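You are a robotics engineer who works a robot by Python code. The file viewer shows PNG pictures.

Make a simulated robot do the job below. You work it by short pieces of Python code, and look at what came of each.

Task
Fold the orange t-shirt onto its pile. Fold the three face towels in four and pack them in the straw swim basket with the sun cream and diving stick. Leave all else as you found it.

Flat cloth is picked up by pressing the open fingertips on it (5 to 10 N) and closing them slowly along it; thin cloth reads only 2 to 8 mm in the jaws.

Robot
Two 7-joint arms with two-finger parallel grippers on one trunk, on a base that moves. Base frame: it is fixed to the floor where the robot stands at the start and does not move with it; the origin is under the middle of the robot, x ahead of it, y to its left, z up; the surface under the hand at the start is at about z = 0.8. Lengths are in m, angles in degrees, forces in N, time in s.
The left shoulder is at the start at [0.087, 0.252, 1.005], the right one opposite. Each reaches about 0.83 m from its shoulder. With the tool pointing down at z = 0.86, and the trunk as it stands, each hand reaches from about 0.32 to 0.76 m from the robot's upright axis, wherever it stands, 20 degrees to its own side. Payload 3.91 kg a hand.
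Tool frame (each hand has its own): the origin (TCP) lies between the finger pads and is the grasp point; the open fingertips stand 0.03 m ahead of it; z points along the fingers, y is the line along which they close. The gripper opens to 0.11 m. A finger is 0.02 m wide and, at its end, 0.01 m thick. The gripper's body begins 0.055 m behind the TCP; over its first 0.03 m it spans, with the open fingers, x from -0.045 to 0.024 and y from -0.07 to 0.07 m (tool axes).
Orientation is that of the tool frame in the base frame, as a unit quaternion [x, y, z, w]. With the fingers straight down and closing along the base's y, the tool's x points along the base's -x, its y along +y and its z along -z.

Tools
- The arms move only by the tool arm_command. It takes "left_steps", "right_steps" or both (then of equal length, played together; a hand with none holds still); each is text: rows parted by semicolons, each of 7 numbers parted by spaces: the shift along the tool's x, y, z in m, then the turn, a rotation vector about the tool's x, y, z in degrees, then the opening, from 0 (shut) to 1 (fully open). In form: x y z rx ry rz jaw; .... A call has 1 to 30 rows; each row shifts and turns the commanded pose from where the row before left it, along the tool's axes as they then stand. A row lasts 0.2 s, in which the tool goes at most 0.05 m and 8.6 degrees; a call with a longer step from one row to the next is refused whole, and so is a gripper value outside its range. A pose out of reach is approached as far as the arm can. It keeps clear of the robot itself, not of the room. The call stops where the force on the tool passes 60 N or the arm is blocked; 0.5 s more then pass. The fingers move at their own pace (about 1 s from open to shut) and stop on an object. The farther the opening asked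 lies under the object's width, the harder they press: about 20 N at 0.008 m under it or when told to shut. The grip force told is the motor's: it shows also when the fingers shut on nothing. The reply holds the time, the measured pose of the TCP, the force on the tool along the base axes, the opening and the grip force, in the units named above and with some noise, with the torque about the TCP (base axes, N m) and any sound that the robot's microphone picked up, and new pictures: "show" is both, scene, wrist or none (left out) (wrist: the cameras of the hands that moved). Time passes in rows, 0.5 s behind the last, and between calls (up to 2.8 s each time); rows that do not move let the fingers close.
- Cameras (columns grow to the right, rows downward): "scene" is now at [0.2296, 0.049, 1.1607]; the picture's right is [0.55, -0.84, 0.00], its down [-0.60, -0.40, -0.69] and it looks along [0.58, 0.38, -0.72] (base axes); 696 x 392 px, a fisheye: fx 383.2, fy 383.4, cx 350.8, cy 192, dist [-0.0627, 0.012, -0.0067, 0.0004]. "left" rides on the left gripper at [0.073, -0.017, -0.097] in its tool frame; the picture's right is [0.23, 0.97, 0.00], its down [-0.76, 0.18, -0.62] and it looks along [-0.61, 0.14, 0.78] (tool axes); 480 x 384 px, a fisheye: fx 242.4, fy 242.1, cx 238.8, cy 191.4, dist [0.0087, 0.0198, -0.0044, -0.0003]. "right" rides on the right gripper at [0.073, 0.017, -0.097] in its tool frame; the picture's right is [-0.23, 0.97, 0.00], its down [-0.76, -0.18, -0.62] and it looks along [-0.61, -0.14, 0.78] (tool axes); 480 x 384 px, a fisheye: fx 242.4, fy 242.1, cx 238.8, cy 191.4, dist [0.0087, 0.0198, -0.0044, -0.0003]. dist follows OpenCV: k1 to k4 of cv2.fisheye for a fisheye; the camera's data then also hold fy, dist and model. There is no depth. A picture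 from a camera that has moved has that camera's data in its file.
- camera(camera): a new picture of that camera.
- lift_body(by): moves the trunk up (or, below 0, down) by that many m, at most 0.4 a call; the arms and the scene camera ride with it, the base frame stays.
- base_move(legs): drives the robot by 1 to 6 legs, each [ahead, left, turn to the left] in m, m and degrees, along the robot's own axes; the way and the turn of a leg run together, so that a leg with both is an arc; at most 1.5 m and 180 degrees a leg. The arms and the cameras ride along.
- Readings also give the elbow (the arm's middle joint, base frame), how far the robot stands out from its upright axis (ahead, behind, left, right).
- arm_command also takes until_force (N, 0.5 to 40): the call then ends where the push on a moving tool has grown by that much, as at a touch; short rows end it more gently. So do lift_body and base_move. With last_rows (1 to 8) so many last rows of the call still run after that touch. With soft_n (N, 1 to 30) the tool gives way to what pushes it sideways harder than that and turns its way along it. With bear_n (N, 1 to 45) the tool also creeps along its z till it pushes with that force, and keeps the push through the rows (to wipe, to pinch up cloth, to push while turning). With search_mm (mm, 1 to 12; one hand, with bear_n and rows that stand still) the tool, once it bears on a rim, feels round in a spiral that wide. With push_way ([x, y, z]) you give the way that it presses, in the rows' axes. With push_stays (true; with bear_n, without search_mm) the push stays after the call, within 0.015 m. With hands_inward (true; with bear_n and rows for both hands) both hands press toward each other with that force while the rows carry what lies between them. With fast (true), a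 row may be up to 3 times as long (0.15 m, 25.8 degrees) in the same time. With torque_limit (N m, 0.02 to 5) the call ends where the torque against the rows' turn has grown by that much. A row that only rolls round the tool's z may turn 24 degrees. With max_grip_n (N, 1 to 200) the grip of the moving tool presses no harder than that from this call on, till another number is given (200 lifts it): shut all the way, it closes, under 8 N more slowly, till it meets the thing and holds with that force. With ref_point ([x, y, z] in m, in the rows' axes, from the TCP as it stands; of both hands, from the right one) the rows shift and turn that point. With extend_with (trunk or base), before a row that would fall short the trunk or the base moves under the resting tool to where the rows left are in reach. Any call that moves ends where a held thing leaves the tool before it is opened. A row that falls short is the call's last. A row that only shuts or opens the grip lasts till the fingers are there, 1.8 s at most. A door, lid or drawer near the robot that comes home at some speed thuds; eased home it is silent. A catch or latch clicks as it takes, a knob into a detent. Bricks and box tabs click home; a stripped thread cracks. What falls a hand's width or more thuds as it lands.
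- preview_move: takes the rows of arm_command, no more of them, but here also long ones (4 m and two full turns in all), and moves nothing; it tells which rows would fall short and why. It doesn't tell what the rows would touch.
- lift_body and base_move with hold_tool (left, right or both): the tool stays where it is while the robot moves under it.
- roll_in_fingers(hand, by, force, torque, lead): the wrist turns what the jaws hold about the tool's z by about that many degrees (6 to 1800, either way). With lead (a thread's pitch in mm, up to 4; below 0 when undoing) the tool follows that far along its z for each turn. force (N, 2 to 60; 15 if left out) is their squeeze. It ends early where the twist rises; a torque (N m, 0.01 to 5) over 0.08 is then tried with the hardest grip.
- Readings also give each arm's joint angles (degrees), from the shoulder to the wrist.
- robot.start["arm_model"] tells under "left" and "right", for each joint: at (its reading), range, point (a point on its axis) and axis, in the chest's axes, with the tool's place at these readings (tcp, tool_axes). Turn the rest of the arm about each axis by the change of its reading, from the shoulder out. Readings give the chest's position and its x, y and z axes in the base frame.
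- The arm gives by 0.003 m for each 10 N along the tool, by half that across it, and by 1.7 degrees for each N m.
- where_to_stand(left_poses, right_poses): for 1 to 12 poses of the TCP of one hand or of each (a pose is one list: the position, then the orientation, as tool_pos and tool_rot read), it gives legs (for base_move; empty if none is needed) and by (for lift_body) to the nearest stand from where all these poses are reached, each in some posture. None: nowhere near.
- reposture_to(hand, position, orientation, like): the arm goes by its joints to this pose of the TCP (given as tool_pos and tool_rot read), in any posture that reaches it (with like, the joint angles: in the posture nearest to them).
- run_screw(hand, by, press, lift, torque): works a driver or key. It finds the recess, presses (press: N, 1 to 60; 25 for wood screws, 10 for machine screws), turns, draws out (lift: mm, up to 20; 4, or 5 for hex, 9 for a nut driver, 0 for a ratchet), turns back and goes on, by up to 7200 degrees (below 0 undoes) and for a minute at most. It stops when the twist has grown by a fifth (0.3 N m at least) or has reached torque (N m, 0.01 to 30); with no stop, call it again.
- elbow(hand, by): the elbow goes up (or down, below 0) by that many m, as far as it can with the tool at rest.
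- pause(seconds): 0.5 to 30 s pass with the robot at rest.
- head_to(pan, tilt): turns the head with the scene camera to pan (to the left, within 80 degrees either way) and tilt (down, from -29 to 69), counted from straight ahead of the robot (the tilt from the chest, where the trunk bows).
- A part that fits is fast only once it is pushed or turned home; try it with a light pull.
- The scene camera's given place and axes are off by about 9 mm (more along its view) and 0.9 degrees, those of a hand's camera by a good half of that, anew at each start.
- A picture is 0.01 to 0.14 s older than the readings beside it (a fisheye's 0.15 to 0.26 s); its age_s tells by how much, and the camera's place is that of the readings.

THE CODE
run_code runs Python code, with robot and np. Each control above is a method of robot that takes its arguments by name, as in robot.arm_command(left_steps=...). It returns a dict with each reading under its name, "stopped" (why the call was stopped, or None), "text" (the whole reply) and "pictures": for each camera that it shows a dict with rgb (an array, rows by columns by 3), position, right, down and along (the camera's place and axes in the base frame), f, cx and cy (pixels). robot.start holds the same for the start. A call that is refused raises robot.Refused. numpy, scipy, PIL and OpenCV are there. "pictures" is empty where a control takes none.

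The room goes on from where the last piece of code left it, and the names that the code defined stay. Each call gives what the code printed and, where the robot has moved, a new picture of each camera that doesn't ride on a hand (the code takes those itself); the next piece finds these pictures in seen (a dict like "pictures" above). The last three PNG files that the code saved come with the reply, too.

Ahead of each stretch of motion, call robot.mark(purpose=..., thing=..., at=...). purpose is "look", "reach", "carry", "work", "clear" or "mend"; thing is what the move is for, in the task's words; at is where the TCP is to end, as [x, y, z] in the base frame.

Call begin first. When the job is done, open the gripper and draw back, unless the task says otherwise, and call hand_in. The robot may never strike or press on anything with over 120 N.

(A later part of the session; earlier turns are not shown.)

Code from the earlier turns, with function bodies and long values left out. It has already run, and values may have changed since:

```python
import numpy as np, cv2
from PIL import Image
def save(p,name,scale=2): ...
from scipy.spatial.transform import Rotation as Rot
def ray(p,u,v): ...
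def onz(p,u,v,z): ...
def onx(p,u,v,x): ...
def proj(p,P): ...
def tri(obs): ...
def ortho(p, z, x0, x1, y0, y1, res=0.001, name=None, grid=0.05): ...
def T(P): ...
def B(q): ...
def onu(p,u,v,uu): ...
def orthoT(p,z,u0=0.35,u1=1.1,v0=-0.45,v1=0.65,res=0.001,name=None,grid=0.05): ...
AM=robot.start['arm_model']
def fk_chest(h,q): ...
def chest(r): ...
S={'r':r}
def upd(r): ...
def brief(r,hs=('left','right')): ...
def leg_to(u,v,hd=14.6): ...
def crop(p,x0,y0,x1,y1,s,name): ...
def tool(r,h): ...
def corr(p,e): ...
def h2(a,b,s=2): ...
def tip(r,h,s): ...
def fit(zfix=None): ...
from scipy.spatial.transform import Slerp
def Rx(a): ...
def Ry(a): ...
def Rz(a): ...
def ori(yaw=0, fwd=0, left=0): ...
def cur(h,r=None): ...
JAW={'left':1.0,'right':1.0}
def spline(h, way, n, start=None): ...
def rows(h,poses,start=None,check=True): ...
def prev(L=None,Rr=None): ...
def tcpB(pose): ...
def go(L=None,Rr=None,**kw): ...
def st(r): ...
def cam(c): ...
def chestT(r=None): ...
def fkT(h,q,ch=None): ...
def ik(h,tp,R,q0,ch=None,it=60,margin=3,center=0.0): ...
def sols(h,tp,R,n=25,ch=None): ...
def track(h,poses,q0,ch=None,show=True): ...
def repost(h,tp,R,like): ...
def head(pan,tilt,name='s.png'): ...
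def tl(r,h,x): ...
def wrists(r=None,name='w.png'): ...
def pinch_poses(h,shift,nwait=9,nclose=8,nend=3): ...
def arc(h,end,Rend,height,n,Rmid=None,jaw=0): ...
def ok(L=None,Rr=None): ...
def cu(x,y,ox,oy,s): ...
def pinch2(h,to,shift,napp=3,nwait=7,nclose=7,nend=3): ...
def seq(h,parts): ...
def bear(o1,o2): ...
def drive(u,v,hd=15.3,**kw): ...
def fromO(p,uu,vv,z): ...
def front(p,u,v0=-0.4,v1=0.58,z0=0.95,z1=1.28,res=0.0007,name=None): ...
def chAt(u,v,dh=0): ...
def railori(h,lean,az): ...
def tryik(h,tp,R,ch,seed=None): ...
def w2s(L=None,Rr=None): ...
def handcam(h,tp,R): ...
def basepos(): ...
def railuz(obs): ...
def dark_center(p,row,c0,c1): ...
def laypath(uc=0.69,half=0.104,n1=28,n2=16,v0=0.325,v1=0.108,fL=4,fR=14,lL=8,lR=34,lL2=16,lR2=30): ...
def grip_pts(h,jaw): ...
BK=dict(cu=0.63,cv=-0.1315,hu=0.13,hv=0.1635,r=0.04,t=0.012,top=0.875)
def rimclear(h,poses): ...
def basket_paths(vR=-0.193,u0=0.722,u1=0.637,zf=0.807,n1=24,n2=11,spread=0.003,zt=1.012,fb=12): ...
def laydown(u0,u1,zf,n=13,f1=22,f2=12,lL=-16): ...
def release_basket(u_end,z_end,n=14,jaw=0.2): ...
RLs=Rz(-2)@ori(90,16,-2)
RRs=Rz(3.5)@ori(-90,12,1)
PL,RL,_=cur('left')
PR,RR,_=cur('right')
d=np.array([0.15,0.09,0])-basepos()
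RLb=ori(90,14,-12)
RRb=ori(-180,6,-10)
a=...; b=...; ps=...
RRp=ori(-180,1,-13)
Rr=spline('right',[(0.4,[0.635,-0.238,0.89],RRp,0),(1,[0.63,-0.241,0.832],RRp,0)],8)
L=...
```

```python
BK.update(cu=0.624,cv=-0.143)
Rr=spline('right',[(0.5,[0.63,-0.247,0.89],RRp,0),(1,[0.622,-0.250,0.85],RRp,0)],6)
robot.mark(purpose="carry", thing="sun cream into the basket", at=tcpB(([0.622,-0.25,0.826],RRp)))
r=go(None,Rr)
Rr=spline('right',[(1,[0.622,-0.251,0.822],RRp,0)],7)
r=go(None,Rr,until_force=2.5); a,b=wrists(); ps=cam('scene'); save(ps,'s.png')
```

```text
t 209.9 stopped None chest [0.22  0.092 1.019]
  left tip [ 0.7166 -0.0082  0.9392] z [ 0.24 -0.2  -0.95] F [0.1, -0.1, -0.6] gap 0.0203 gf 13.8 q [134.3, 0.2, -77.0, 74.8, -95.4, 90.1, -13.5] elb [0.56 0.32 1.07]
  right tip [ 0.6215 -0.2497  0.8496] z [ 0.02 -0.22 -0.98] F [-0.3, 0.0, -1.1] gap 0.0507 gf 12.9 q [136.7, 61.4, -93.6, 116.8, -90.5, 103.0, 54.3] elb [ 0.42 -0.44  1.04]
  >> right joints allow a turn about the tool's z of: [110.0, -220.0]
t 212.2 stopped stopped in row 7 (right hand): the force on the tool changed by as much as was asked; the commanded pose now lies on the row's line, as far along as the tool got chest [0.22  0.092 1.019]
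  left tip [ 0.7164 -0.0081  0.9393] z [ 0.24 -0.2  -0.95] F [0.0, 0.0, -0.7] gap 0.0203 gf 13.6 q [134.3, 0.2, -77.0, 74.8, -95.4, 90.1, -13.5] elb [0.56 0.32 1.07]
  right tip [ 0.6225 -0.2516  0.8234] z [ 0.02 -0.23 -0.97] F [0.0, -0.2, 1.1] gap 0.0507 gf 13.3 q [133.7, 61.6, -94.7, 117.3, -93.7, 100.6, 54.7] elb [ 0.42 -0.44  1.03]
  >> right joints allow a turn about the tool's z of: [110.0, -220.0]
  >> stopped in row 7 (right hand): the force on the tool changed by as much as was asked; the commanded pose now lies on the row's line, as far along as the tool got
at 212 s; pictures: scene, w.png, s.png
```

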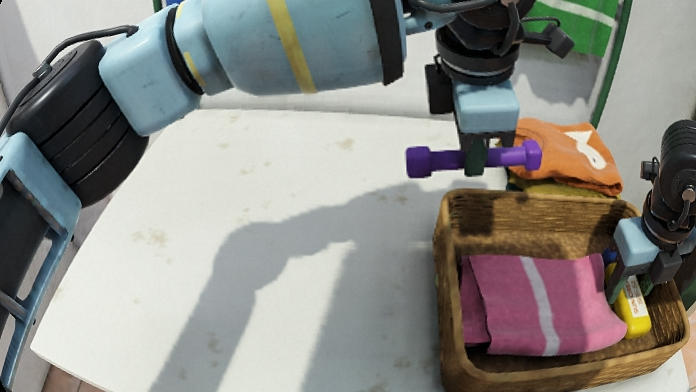

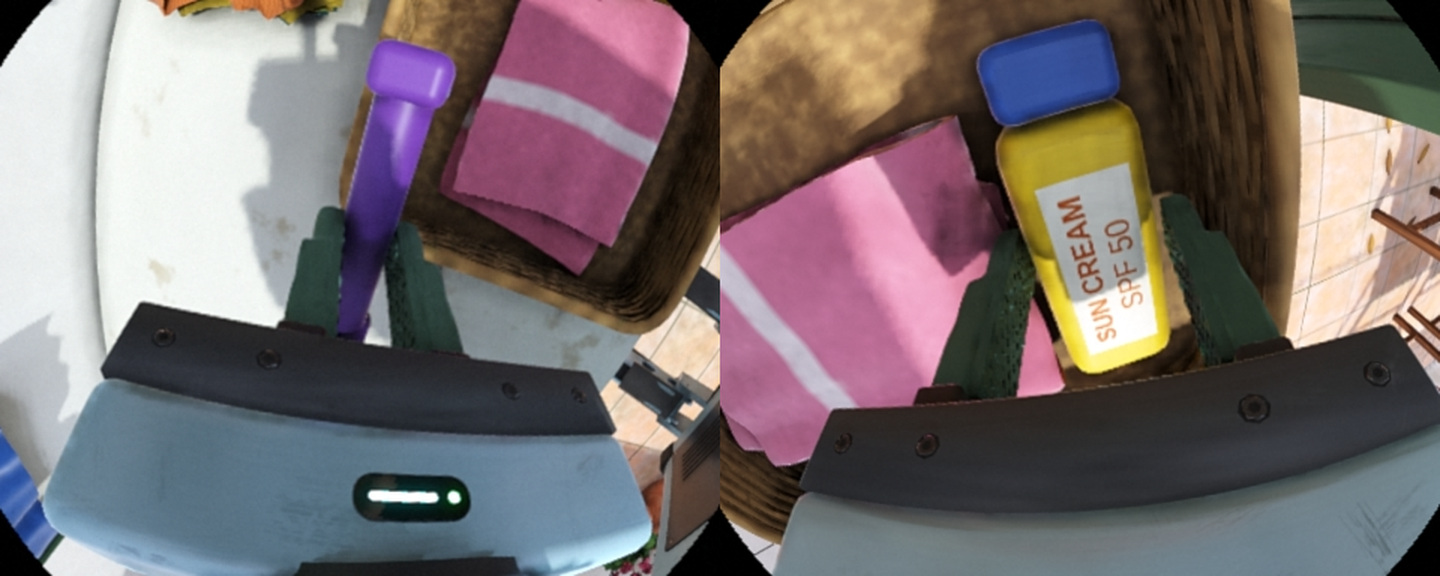

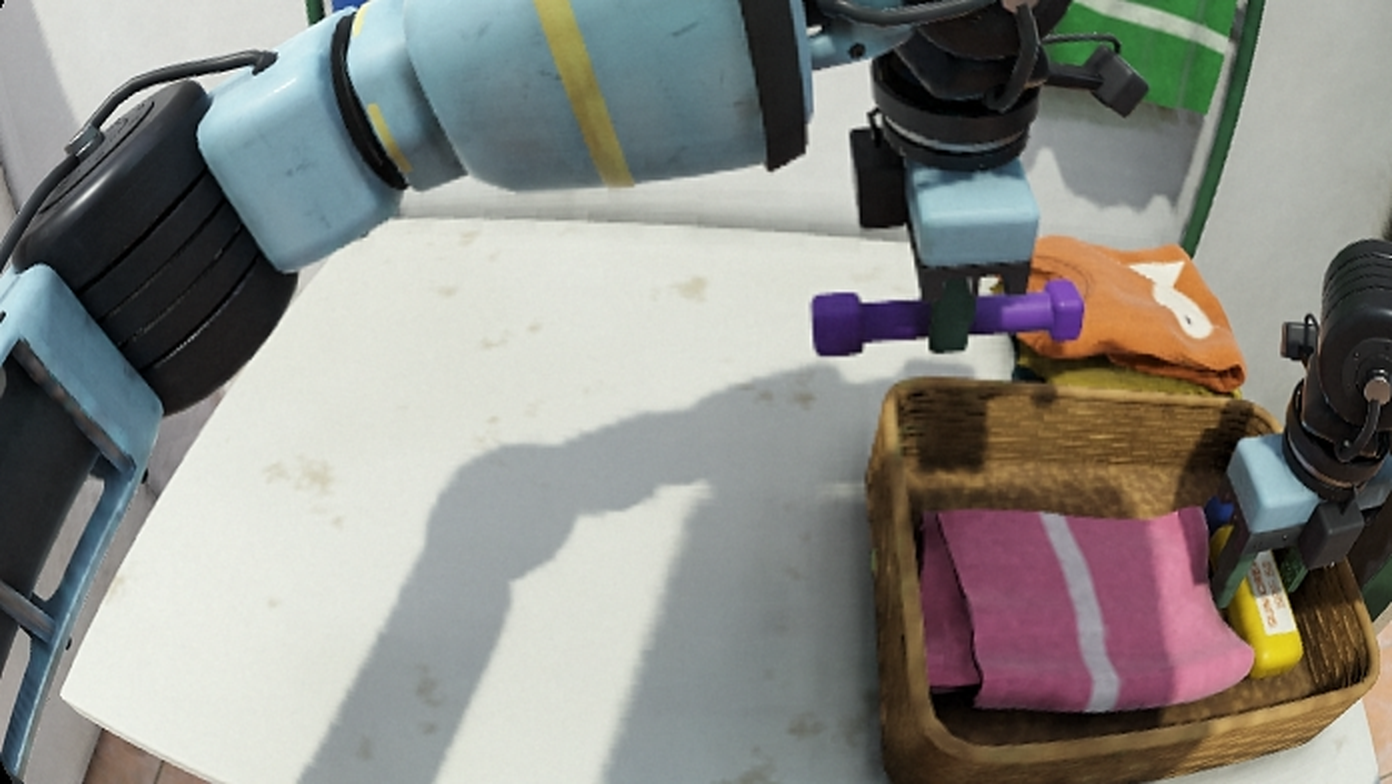

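```python
import inspect
a,b=wrists()
```

```text
at 212 s; pictures: w.png
```

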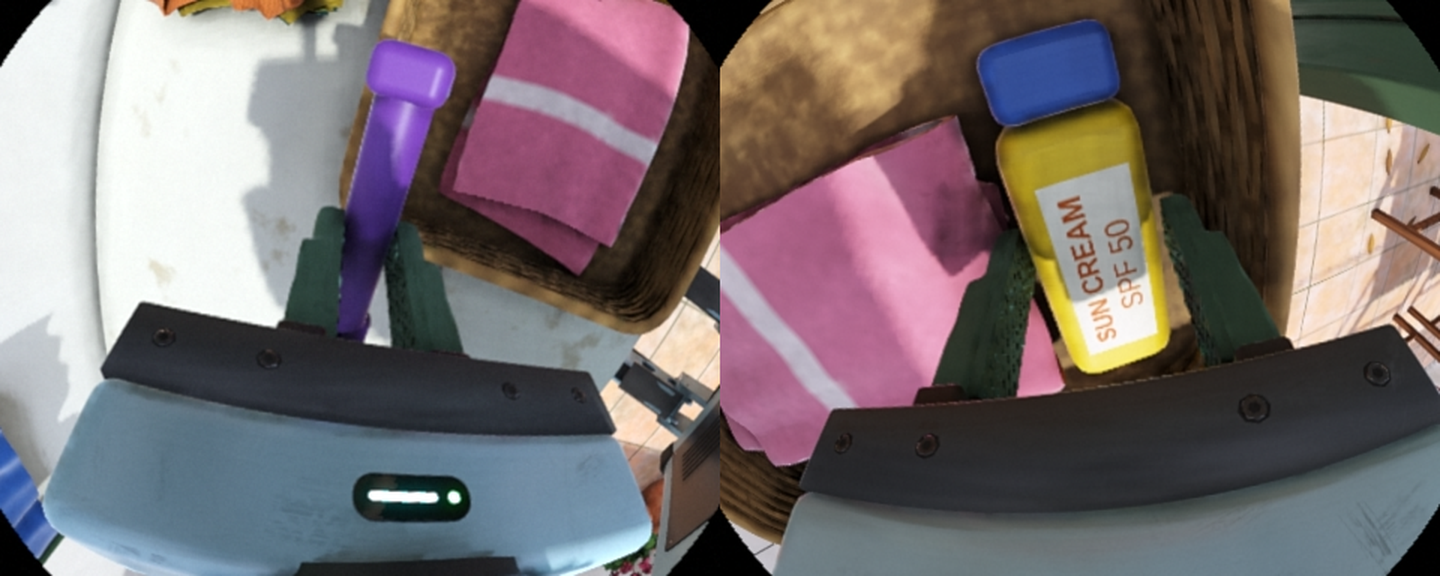

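```python
print(BK); print(S['r']['text']); print(cur('left')[0],cur('right')[0],JAW)
p=cam('scene'); save(p,'s.png')
```

```text
{'cu': 0.624, 'cv': -0.143, 'hu': 0.13, 'hv': 0.1635, 'r': 0.04, 't': 0.012, 'top': 0.875}
time_s: 212.2
left_tool_pos: [0.6845, 0.185, 0.9678]
left_tool_rot: [0.793, -0.588, 0.155, -0.036]
left_ft_force: [0.0, 0.0, -0.7]
left_ft_torque: [0.0, -0.01, -0.01]
left_finger_gap: 0.0203
left_grip_force: 13.6
left_joint angles: [134.3, 0.2, -77.0, 74.8, -95.4, 90.1, -13.5]
left_elbow: [0.4611, 0.4541, 1.067]
right_tool_pos: [0.6644, -0.072, 0.8526]
right_tool_rot: [0.985, 0.133, 0.026, 0.112]
right_ft_force: [0.0, -0.2, 1.1]
right_ft_torque: [0.09, -0.01, 0.02]
right_finger_gap: 0.0507
right_grip_force: 13.3
right_joint angles: [133.7, 61.6, -94.7, 117.3, -93.7, 100.6, 54.7]
right_elbow: [0.52, -0.312, 1.0322]
right joints allow a turn about the tool's z of: [110.0, -220.0]
trunk travel left (down, up): [-0.267, 0.247]
robot x, y, heading: [0.1205, 0.1283, 15.0]
stands out: [0.61, 0.32, 0.31, 0.6]
chest position: [0.1881, 0.1473, 1.0193]
chest axes: [[0.787, 0.2154, -0.5781], [-0.2639, 0.9645, 0.0], [0.5576, 0.1526, 0.816]]
head pan, tilt: [5.0, 42.0]
stopped in row 7 (right hand): the force on the tool changed by as much as was asked; the commanded pose now lies on the row's line, as far along as the tool got
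[ 0.7164 -0.0081  0.9393] [ 0.6225 -0.2516  0.8234] {'left': np.float64(0.0), 'right': np.float64(0.0)}
at 212 s; pictures: s.png
```

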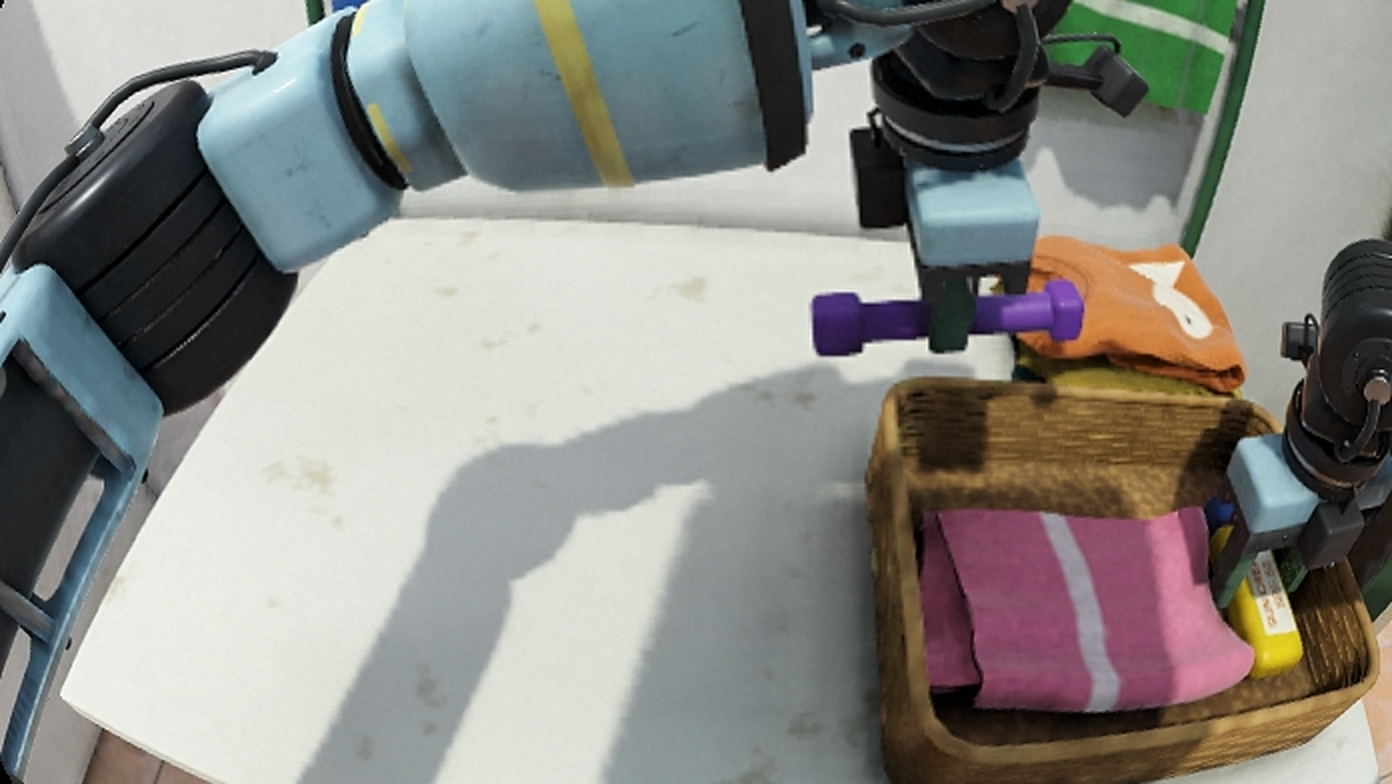

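```python
PR,RR,jr=cur('right'); PL,RL,_=cur('left')
j=0.57
Rr=[(PR+[0,0.001,0.001],RR,j),(PR+[0,0.002,0.002],RR,j),(PR+[0,0.003,0.002],RR,j),(PR+[0,0.003,0.003],RR,j)]
Rr+=spline('right',[(0.35,PR+[0,0.012,0.055],RR,j),(0.6,[0.615,-0.245,0.95],ori(-170,6,-10),j),(1,[0.60,-0.27,1.03],ori(-140,18,-4),0.45)],14,Rr[-1])
L=[(PL,RL,0)]*12+spline('left',[(1,[0.712,-0.06,0.925],ori(90,13,-15),0)],6)
print(rimclear('right',Rr),rimclear('left',L))
if ok(L,Rr):
    robot.mark(purpose='clear',thing='sun cream',at=tcpB(Rr[-1]))
    r=go(L,Rr)
a,b=wrists()
```

```text
-0.0043 0.053
every row is in reach
t 216.4 stopped None chest [0.221 0.093 1.019]
  left tip [ 0.7123 -0.0599  0.9244] z [ 0.22 -0.25 -0.94] F [0.3, 0.1, -0.6] gap 0.0203 gf 13.4 q [132.9, -6.8, -77.1, 67.6, -96.4, 86.4, -13.6] elb [0.56 0.28 1.06]
  right tip [ 0.6007 -0.2693  1.03  ] z [ 0.31 -0.07 -0.95] F [-0.3, -0.2, 0.3] gap 0.0486 gf 0.1 q [151.0, 68.7, -75.4, 116.6, -79.8, 111.1, 8.1] elb [ 0.37 -0.46  1.08]
  >> left joints allow a turn about the tool's z of: [150.0, -190.0]
  >> right joints allow a turn about the tool's z of: [160.0, -180.0]
at 216 s; pictures: scene, w.png
```

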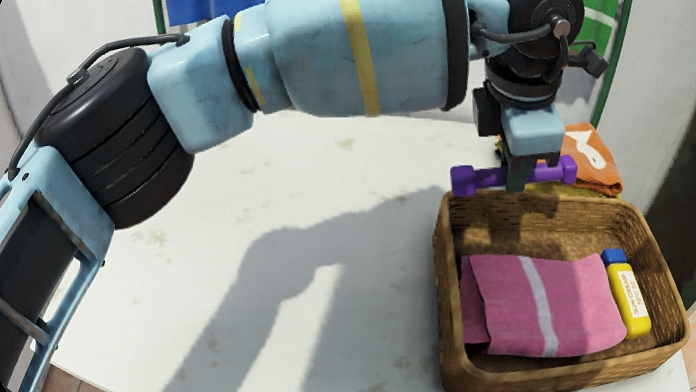

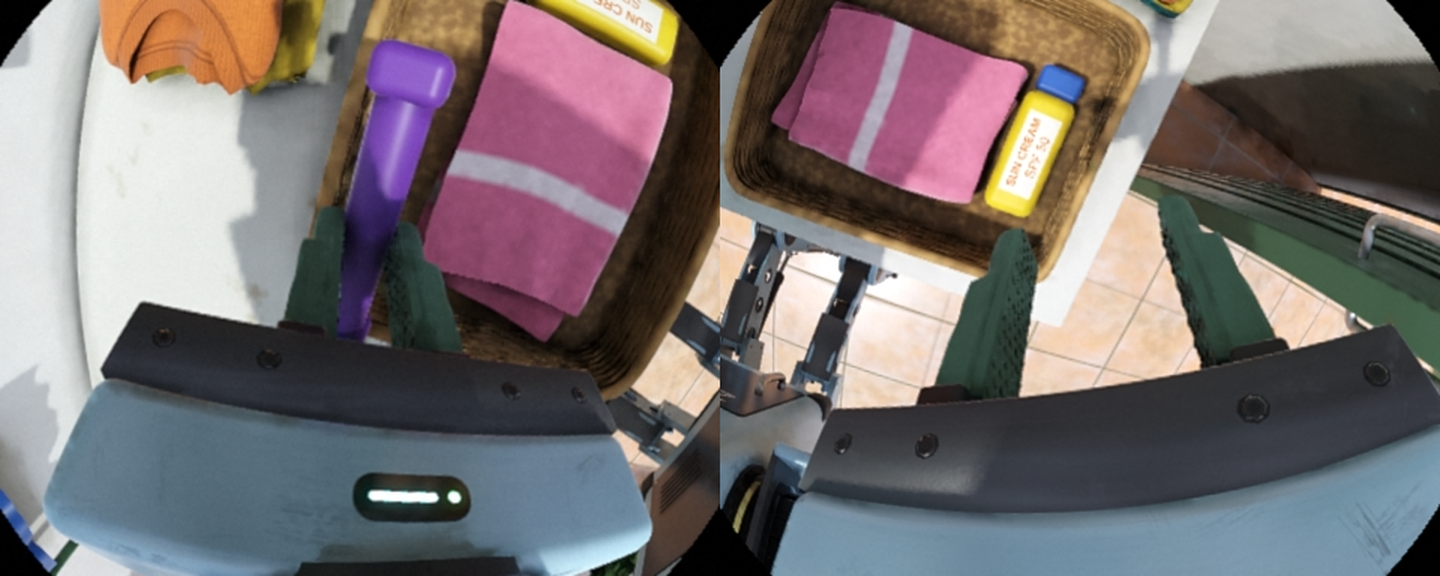

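```python
p=cam('scene')
i1=orthoT(p,0.873,0.45,0.85,-0.38,0.1,0.0007); i2=orthoT(b,0.873,0.45,0.85,-0.38,0.1,0.0007)
i3=orthoT(p,0.82,0.45,0.85,-0.38,0.1,0.0007); i4=orthoT(b,0.82,0.45,0.85,-0.38,0.1,0.0007)
Image.fromarray(np.vstack([np.hstack([i1,i2]),np.hstack([i3,i4])])).save('o.png')
for vv in (-0.095,-0.11):
  for l in (-14,-16,-18):
    L=spline('left',[(0.4,[0.708,vv+0.004,0.885],ori(90,12,l),0),(1,[0.706,vv,0.812],ori(90,12,l),0)],12)
    print(vv,l,rimclear('left',[(x[0],x[1],0.28) for x in L]),ok(L))
```

```text
every row is in reach
-0.095 -14 0.0022 True
every row is in reach
-0.095 -16 0.0022 True
every row is in reach
-0.095 -18 0.0022 True
left hand would fall short: row 3, 4, 5 (row 3: the arm would meet the robot's body; short by 0.007 m and 0.0 degrees; the last pose is in reach with the trunk moved by 0.05 m; with extend_with the robot looks for a place from which the rows are in reach)
-0.11 -14 0.0022 False
left hand would fall short: row 4 (row 4: the arm would meet the robot's body; short by 0.01 m and 0.0 degrees; another posture of the arm reaches the last pose; with extend_with the robot looks for a place from which the rows are in reach)
-0.11 -16 0.0022 False
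every row is in reach
-0.11 -18 0.0022 True
at 216 s; pictures: scene, o.png
```

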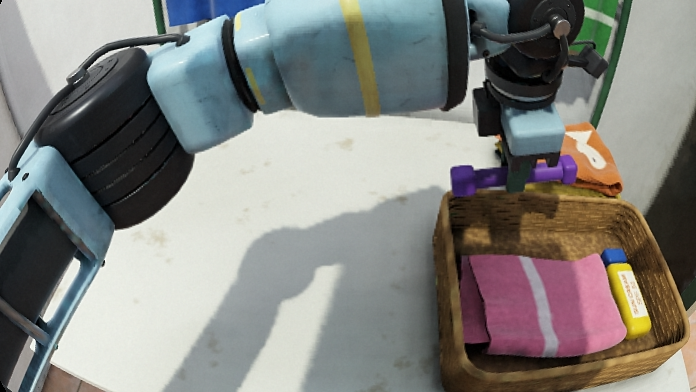

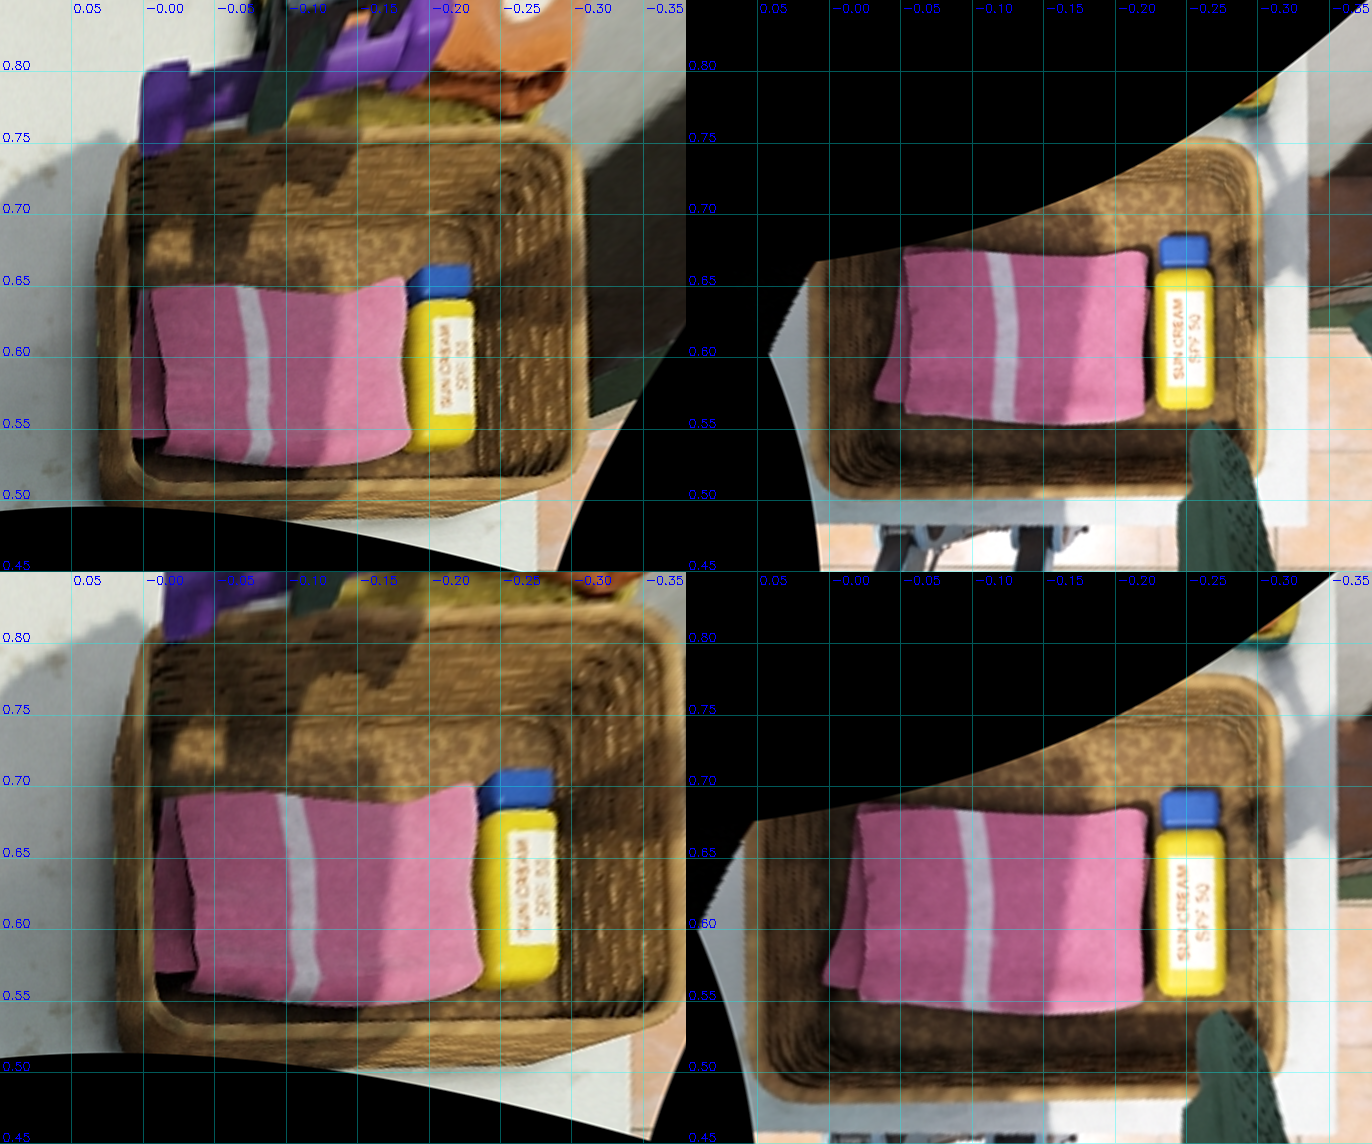

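```python
L1=spline('left',[(0.5,[0.710,-0.091,0.893],ori(90,13,-15),0),(1,[0.709,-0.095,0.845],ori(90,13,-14),0)],7)
L2=spline('left',[(1,[0.709,-0.095,0.813],ori(90,13,-13),0)],8,L1[-1])
print(rimclear('left',[(x[0],x[1],0.28) for x in L1+L2]))
if ok(L1+L2):
    robot.mark(purpose='carry',thing='diving stick',at=tcpB(L2[-1]))
    r=go(L1+L2,until_force=3)
a,b=wrists()
```

```text
0.0002
every row is in reach
t 222.1 stopped stopped in row 14 (left hand): the force on the tool changed by as much as was asked; the commanded pose now lies on the row's line, as far along as the tool got chest [0.22  0.092 1.019]
  left tip [ 0.709  -0.0954  0.8237] z [ 0.23 -0.23 -0.95] F [0.0, 0.0, -0.6] gap 0.0198 gf 13.1 q [124.9, -12.3, -84.5, 63.7, -102.5, 78.8, -12.0] elb [0.56 0.24 1.01]
  right tip [ 0.6007 -0.2693  1.0298] z [ 0.31 -0.07 -0.95] F [0.1, -0.2, 0.1] gap 0.0486 gf 0.1 q [151.0, 68.7, -75.5, 116.6, -79.8, 111.1, 8.2] elb [ 0.37 -0.46  1.08]
  >> left joints allow a turn about the tool's z of: [160.0, -190.0]
  >> stopped in row 14 (left hand): the force on the tool changed by as much as was asked; the commanded pose now lies on the row's line, as far along as the tool got
at 222 s; pictures: scene, w.png
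```

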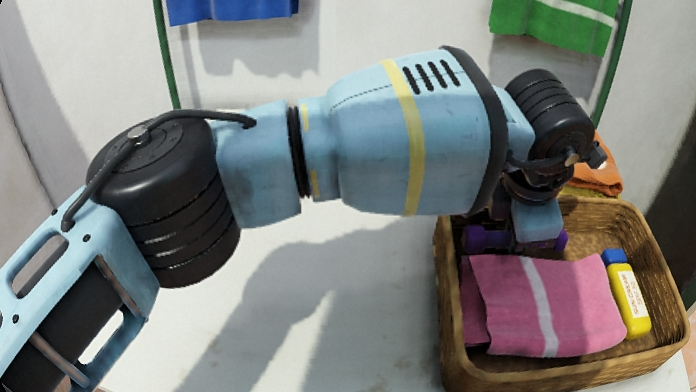

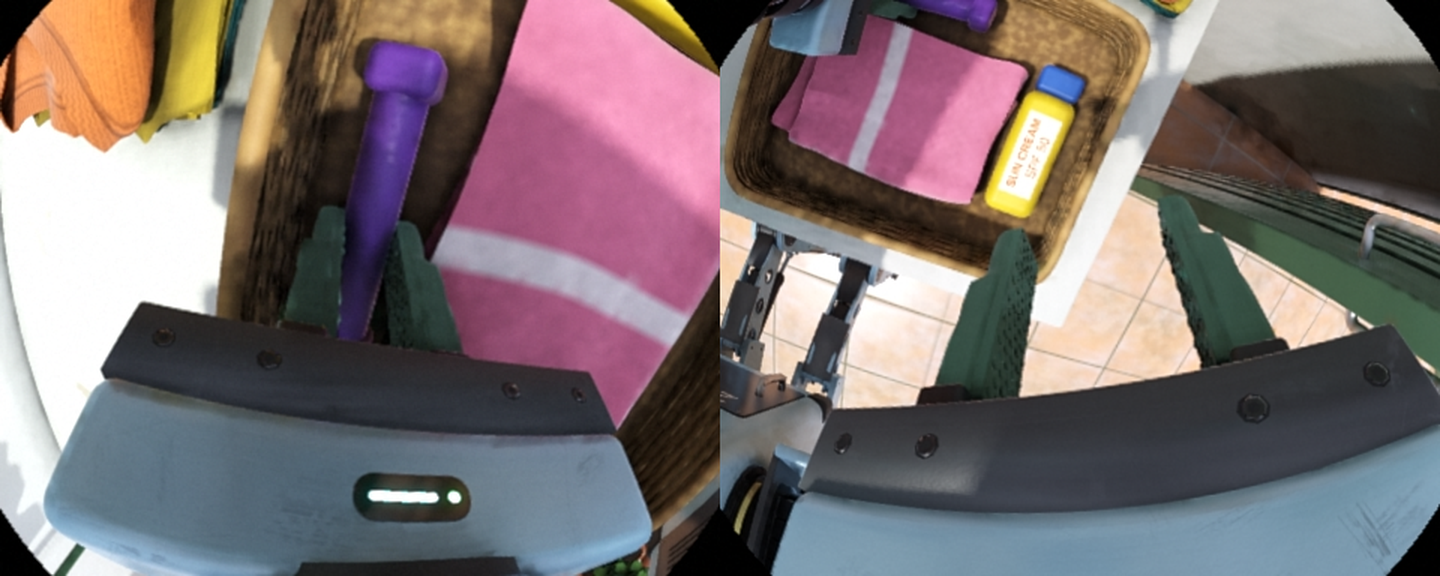

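```python
def dhnow(): return S['r']['robot x, y, heading'][2]-15.3
def rel(P,R,nb):
    b0=basepos(); A=Rz(dhnow()-nb[2]); return b0+A@(np.array(P)-np.array([nb[0],nb[1],0])),A@R
def prepose(h,v,lean,az,back=0.055,rail=(1.013,1.200)):
    R=railori(h,lean,az); return np.array([rail[0],v,rail[1]])-back*R[:,2],R
qL=S['r']['left_joint angles']; qR=S['r']['right_joint angles']
for nb in [(0.30,-0.04,-12),(0.30,-0.01,-15),(0.295,0.0,-18),(0.30,-0.06,-8)]:
    print(nb); ch=chAt(*nb)
    for h,v,az in (('left',-0.098,28),('right',-0.303,0)):
        P,R=prepose(h,v,45,az,-0.016); tryik(h,P,R,ch,seed=[140,20,-85,60,-85,70,-20] if h=='left' else [140,20,-85,60,-85,70,20])
print(AM['left']['range'],AM['right']['range'])
```

```text
(0.3, -0.04, -12)
  left [ 1.023 -0.106  1.19 ] [ 150.   18.  -70.   61. -101.   77.  -44.] err 0.000 0.0 elb [0.74 0.2  1.15] wr [ 0.89 -0.    1.33]
  right [ 1.024 -0.303  1.189] [155.   4. -77.  30. -99.  79. -74.] err 0.000 0.0 elb [ 0.62 -0.36  1.18] wr [ 0.87 -0.3   1.34]
(0.3, -0.01, -15)
  left [ 1.023 -0.106  1.19 ] [ 150.   18.  -70.   61. -102.   78.  -42.] err 0.000 0.0 elb [0.75 0.21 1.15] wr [ 0.89 -0.    1.33]
  right [ 1.024 -0.303  1.189] [157.  -5. -80.  11. -93.  77. -87.] err 0.002 0.4 elb [ 0.6  -0.29  1.18] wr [ 0.87 -0.3   1.34]
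(0.295, 0.0, -18)
  left [ 1.023 -0.106  1.19 ] [ 150.   21.  -71.   63. -103.   78.  -41.] err 0.000 0.0 elb [0.76 0.21 1.15] wr [ 0.89 -0.    1.33]
  right [ 1.024 -0.303  1.189] [156. -11. -83.   5. -87.  75. -92.] err 0.028 2.7 elb [ 0.59 -0.26  1.17] wr [ 0.85 -0.29  1.33]
(0.3, -0.06, -8)
  left [ 1.023 -0.106  1.19 ] [150.  14. -69.  56. -99.  75. -48.] err 0.000 0.0 elb [0.72 0.19 1.15] wr [ 0.89 -0.    1.33]
  right [ 1.024 -0.303  1.189] [ 154.   11.  -77.   42. -103.   83.  -66.] err 0.000 0.0 elb [ 0.63 -0.4   1.17] wr [ 0.87 -0.3   1.34]
[[-66.0, 170.0], [-23.0, 147.0], [-147.0, 147.0], [2.0, 144.0], [-164.0, 164.0], [-115.0, 115.0], [-172.0, 172.0]] [[-66.0, 170.0], [-23.0, 147.0], [-147.0, 147.0], [2.0, 144.0], [-164.0, 164.0], [-115.0, 115.0], [-172.0, 172.0]]
at 222 s; pictures: none, as the robot has not moved
```

```python
NB=(0.298,-0.037,-11.5)
PLp,RLp=rel(*prepose('left',-0.100,45,28),NB); PRp,RRp=rel(*prepose('right',-0.300,45,0),NB); print(PLp,PRp)
PL,RL,_=cur('left'); PR,RR,_=cur('right'); j=0.29
L=[(PL,RL,j)]*3
L+=spline('left',[(0.17,PL+[-0.002,0.003,0.05],RL,j),(0.36,[0.705,-0.05,0.97],ori(90,16,-16),j),(0.7,[0.75,0.10,1.13],Slerp([0,1],Rot.from_matrix([RL,RLp]))(0.6).as_matrix(),0.33),(1,PLp,RLp,0.33)],22,L[-1])
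Rr=[(PR,RR,JAW['right'])]*8+spline('right',[(0.5,[0.70,-0.19,1.15],Slerp([0,1],Rot.from_matrix([RR,RRp]))(0.5).as_matrix(),0.38),(1,PRp,RRp,0.33)],17)
print(rimclear('left',L), min(np.linalg.norm(x[0]-y[0]) for x,y in zip(L,Rr)))
if ok(L,Rr):
    robot.mark(purpose='clear',thing='diving stick',at=tcpB(L[-1]))
    r=go(L,Rr,max_grip_n=15)
```

```text
[0.825  0.1877 1.2343] [ 0.8644 -0.0347  1.2389]
-0.0003 0.2259126854439411
every row is in reach
t 228.0 stopped None chest [0.22  0.092 1.019]
  left tip [0.825  0.1859 1.2355] z [ 0.7  -0.33 -0.63] F [0.2, -1.0, -0.1] gap 0.0348 gf 0.0 q [152.5, 19.5, -64.2, 64.3, -100.8, 84.7, -43.0] elb [0.52 0.43 1.17]
  right tip [ 0.8637 -0.0347  1.2388] z [ 0.69  0.14 -0.71] F [-0.1, -0.3, -0.2] gap 0.0367 gf 0.2 q [159.1, 10.2, -73.8, 41.2, -100.6, 87.5, -68.8] elb [ 0.51 -0.19  1.2 ]
  >> left joints allow a turn about the tool's z of: [130.0, -220.0]
  >> right joints allow a turn about the tool's z of: [240.0, -100.0]
at 228 s; pictures: scene
```

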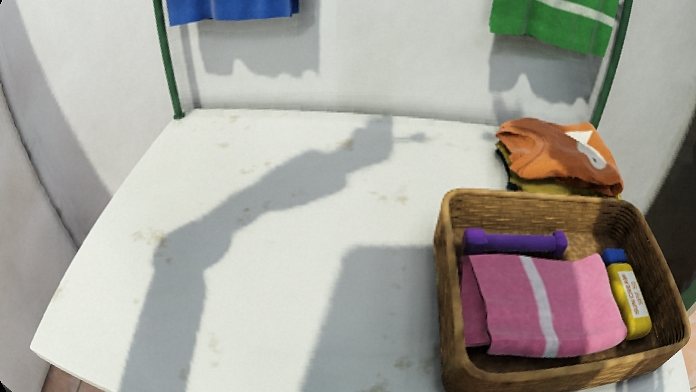

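```python
robot.mark(purpose='reach',thing='green face towel',at=tcpB(prepose('left',-0.100,45,28)))
r=drive(NB[0],NB[1],15.3+NB[2])
p=head(0,15); a,b=wrists()
```

```text
base [ 0.2993 -0.0339] 4.1
t 230.0 stopped None chest [ 0.369 -0.05   1.019]
  left tip [ 0.9806 -0.0748  1.2352] z [ 0.63 -0.46 -0.63] F [0.2, -1.0, 0.4] gap 0.0348 gf 0.0 q [152.5, 19.5, -64.2, 64.3, -100.9, 84.7, -42.9] elb [0.73 0.22 1.17]
  right tip [ 0.9758 -0.2989  1.2382] z [ 0.71  0.   -0.71] F [0.0, -0.1, 0.1] gap 0.0367 gf 0.1 q [159.1, 10.3, -73.9, 41.4, -100.6, 87.4, -68.7] elb [ 0.6  -0.38  1.2 ]
at 231 s; pictures: scene, s.png, w.png
```

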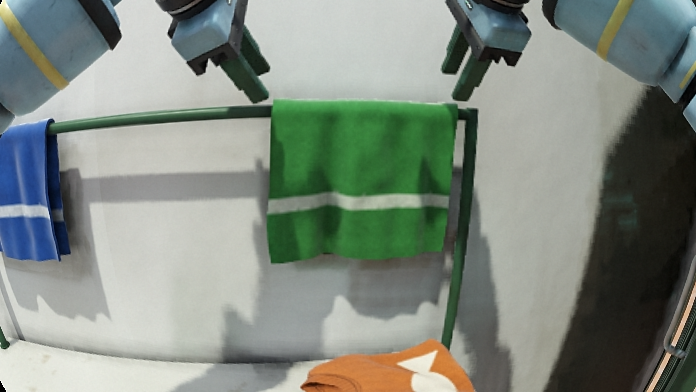

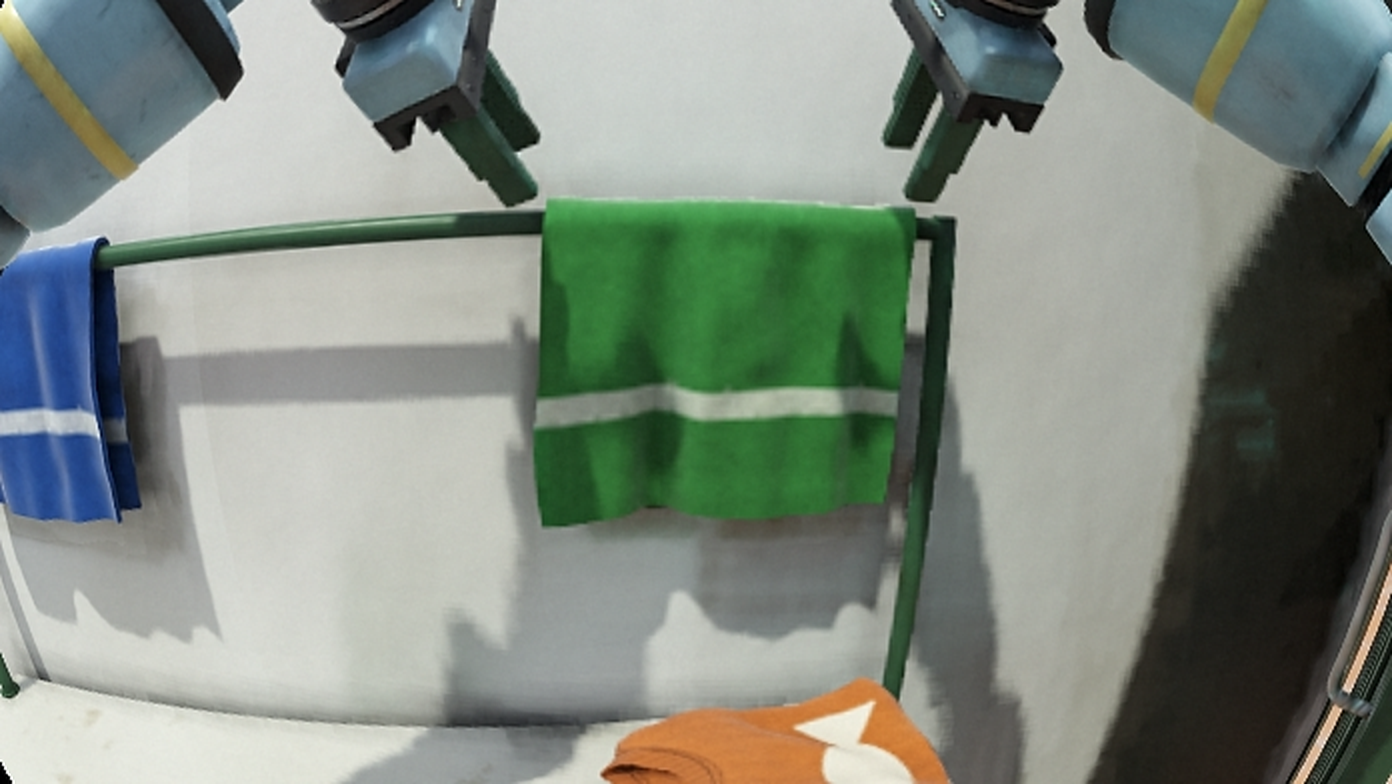

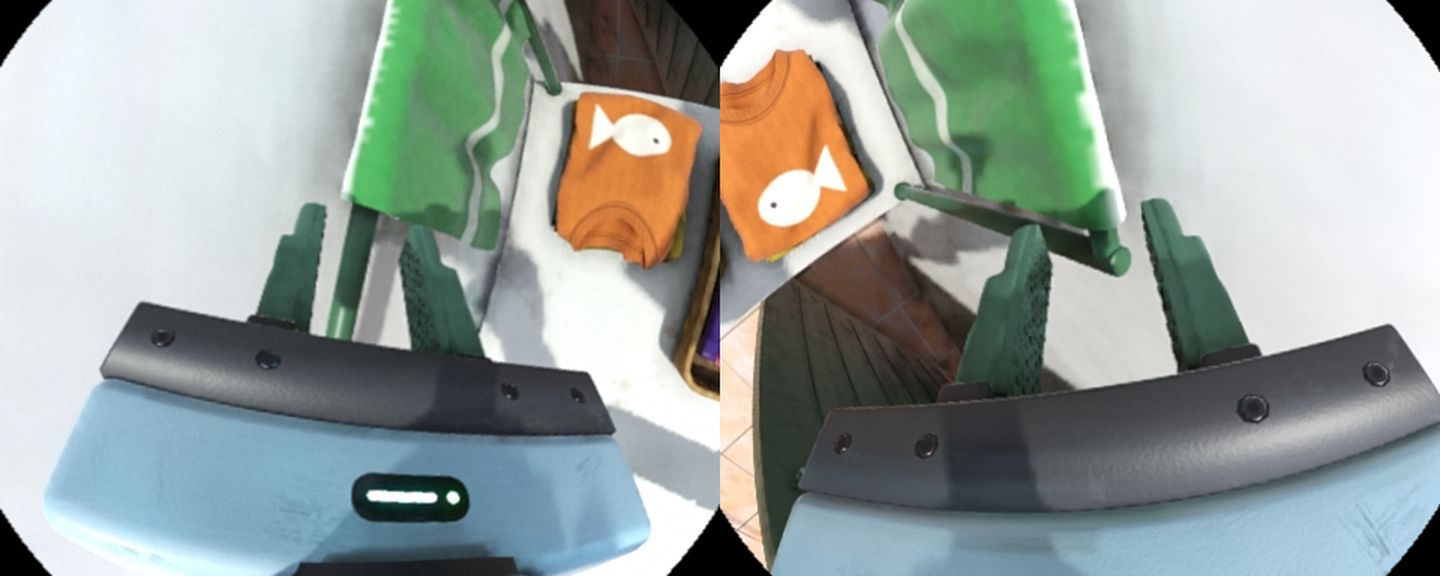

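```python
print([dark_center(a,r_,205,260) for r_ in (150,170,200)])
# head: rail centre left of towel
im=p['rgb'].astype(float)
def vcent(p,col,r0,r1):
    im=p['rgb'].astype(float); g=im[r0:r1,col].mean(1); w=np.clip((g.max()-g)/(g.max()-g.min()),0,1); w=np.clip(w*1.6,0,1)*(w>0.15); return r0+(w*np.arange(len(w))).sum()/w.sum(),w.sum()
print([vcent(p,c,98,128) for c in (245,255,265)],vcent(p,462,103,127))
cL=dark_center(a,150,205,260)[0]; rL=vcent(p,262,98,128)[0]
print('left rail',railuz([(a,cL,150),(p,262,rL)]))
Image.fromarray(np.hstack([np.array(Image.fromarray(a['rgb'][100:200,190:310]).resize((720,600),Image.BICUBIC)),np.array(Image.fromarray(b['rgb'][100:200,190:310]).resize((720,600),Image.BICUBIC))])).save('c.png')
Image.fromarray(p['rgb'][80:140,250:490]).resize((1440,360),Image.BICUBIC).save('c2.png')
f=front(p,1.005,-0.42,0.05,0.95,1.3,0.0005,'f.png')
```

```text
[(np.float64(229.52941176470588), np.float64(34.0)), (np.float64(227.9655172413793), np.float64(29.0)), (np.float64(225.66666666666666), np.float64(24.0))]
[(np.float64(111.74372480166471), np.float64(13.401307189542484)), (np.float64(107.98341625207297), np.float64(18.809174311926604)), (np.float64(110.74121800529568), np.float64(17.703125))] (np.float64(114.73311577752554), np.float64(12.257391304347827))
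left rail [1.0122 1.206 ]
at 231 s; pictures: c.png, c2.png, f.png
```

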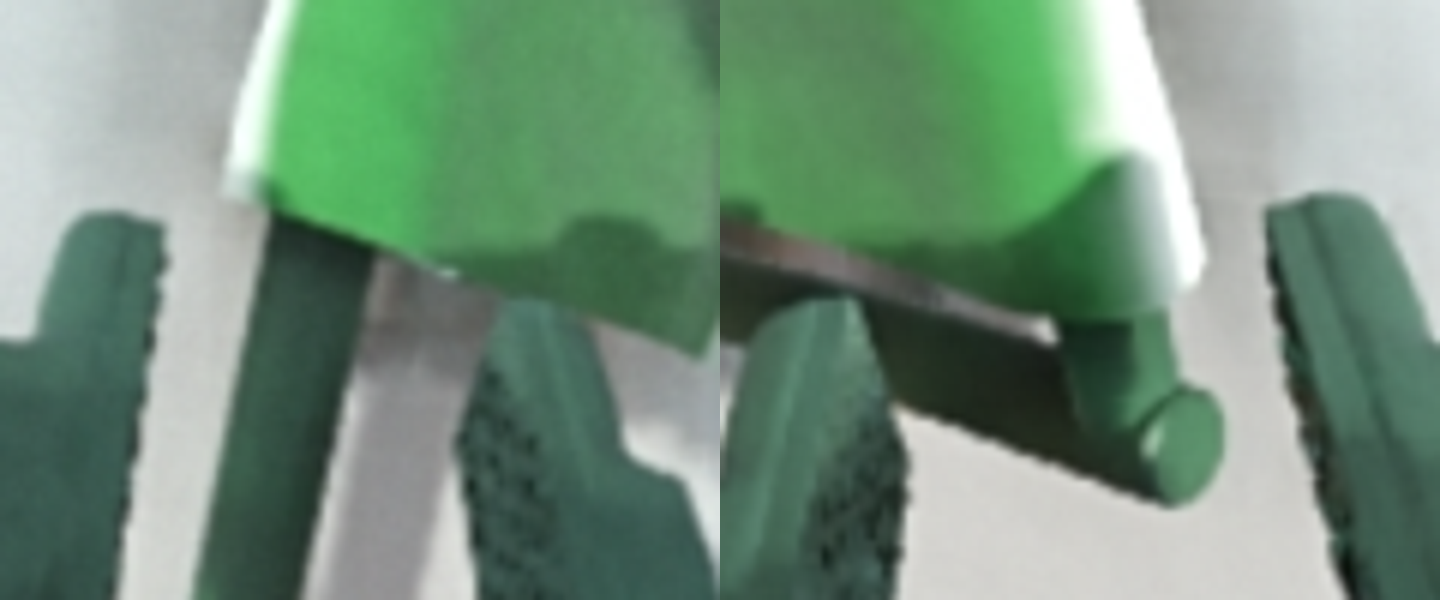

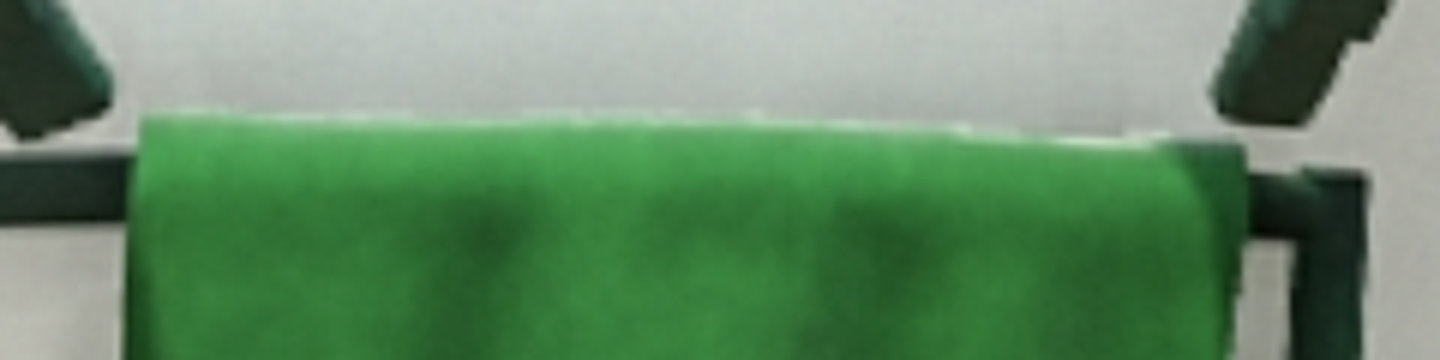

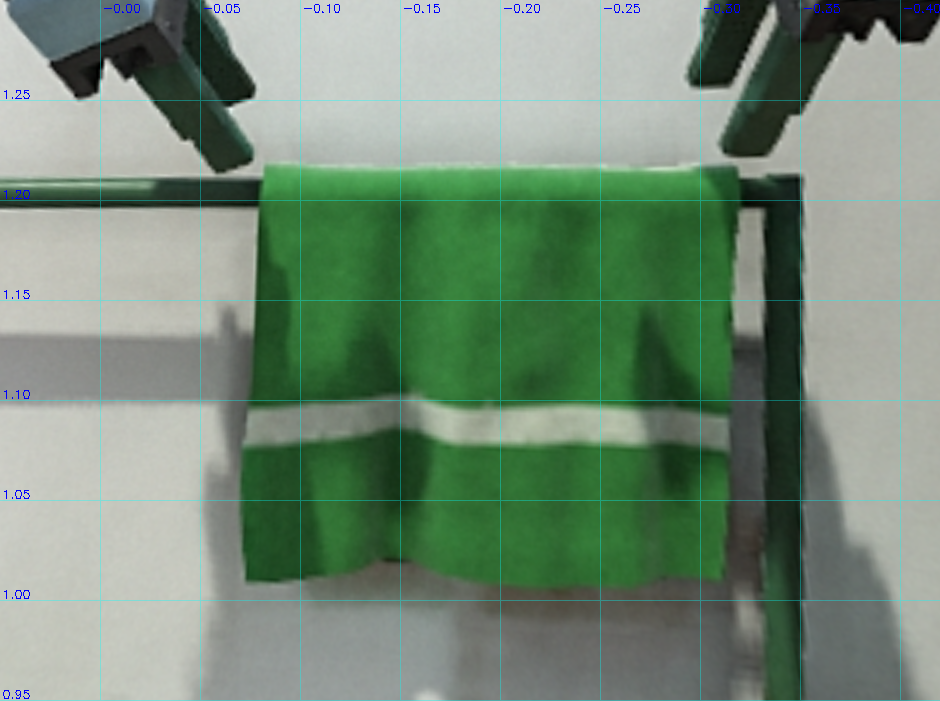

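```python
print('L',railuz([(a,240.3,152.8),(p,266.2,110.8)]),railuz([(a,231.5,197.8),(p,266.2,110.8)]))
print('R',railuz([(b,255.3,154.5),(p,461.2,114)]))
im=np.array(Image.fromarray(p['rgb'][50:140,230:500]).resize((1350,450),Image.BICUBIC))
for h in ('left','right'):
    P,R,j=cur(h); g=j*0.055
    for sg in (1,-1):
        for x in (-0.01,0.01):
            for y in (g+0.0015,g+0.0115):
                q=proj(p,B(P+R@np.array([x,sg*y,0]))); cv2.circle(im,(int((q[0]+.5-230)*5),int((q[1]+.5-50)*5)),3,(255,0,0),-1)
Image.fromarray(im).save('c2.png')
# towel edges in v from the wrist cameras
for nm,c,px in (('left edge',a,(243.5,138.5)),('right edge',b,(256,152.5))):
    o=T(c['position']); d=T(ray(c,*px)); t=(1.205-o[2])/d[2]; print(nm,o+t*d)
o=T(b['position']); d=T(ray(b,266.5,174)); t=(1.208-o[2])/d[2]; print('post top',o+t*d)
```

```text
L [1.0025 1.204 ] [1.0024 1.204 ]
R [1.011  1.2034]
left edge [ 1.0014 -0.0858  1.205 ]
right edge [ 1.0108 -0.3276  1.205 ]
post top [ 1.014  -0.3503  1.208 ]
at 231 s; pictures: c2.png
```

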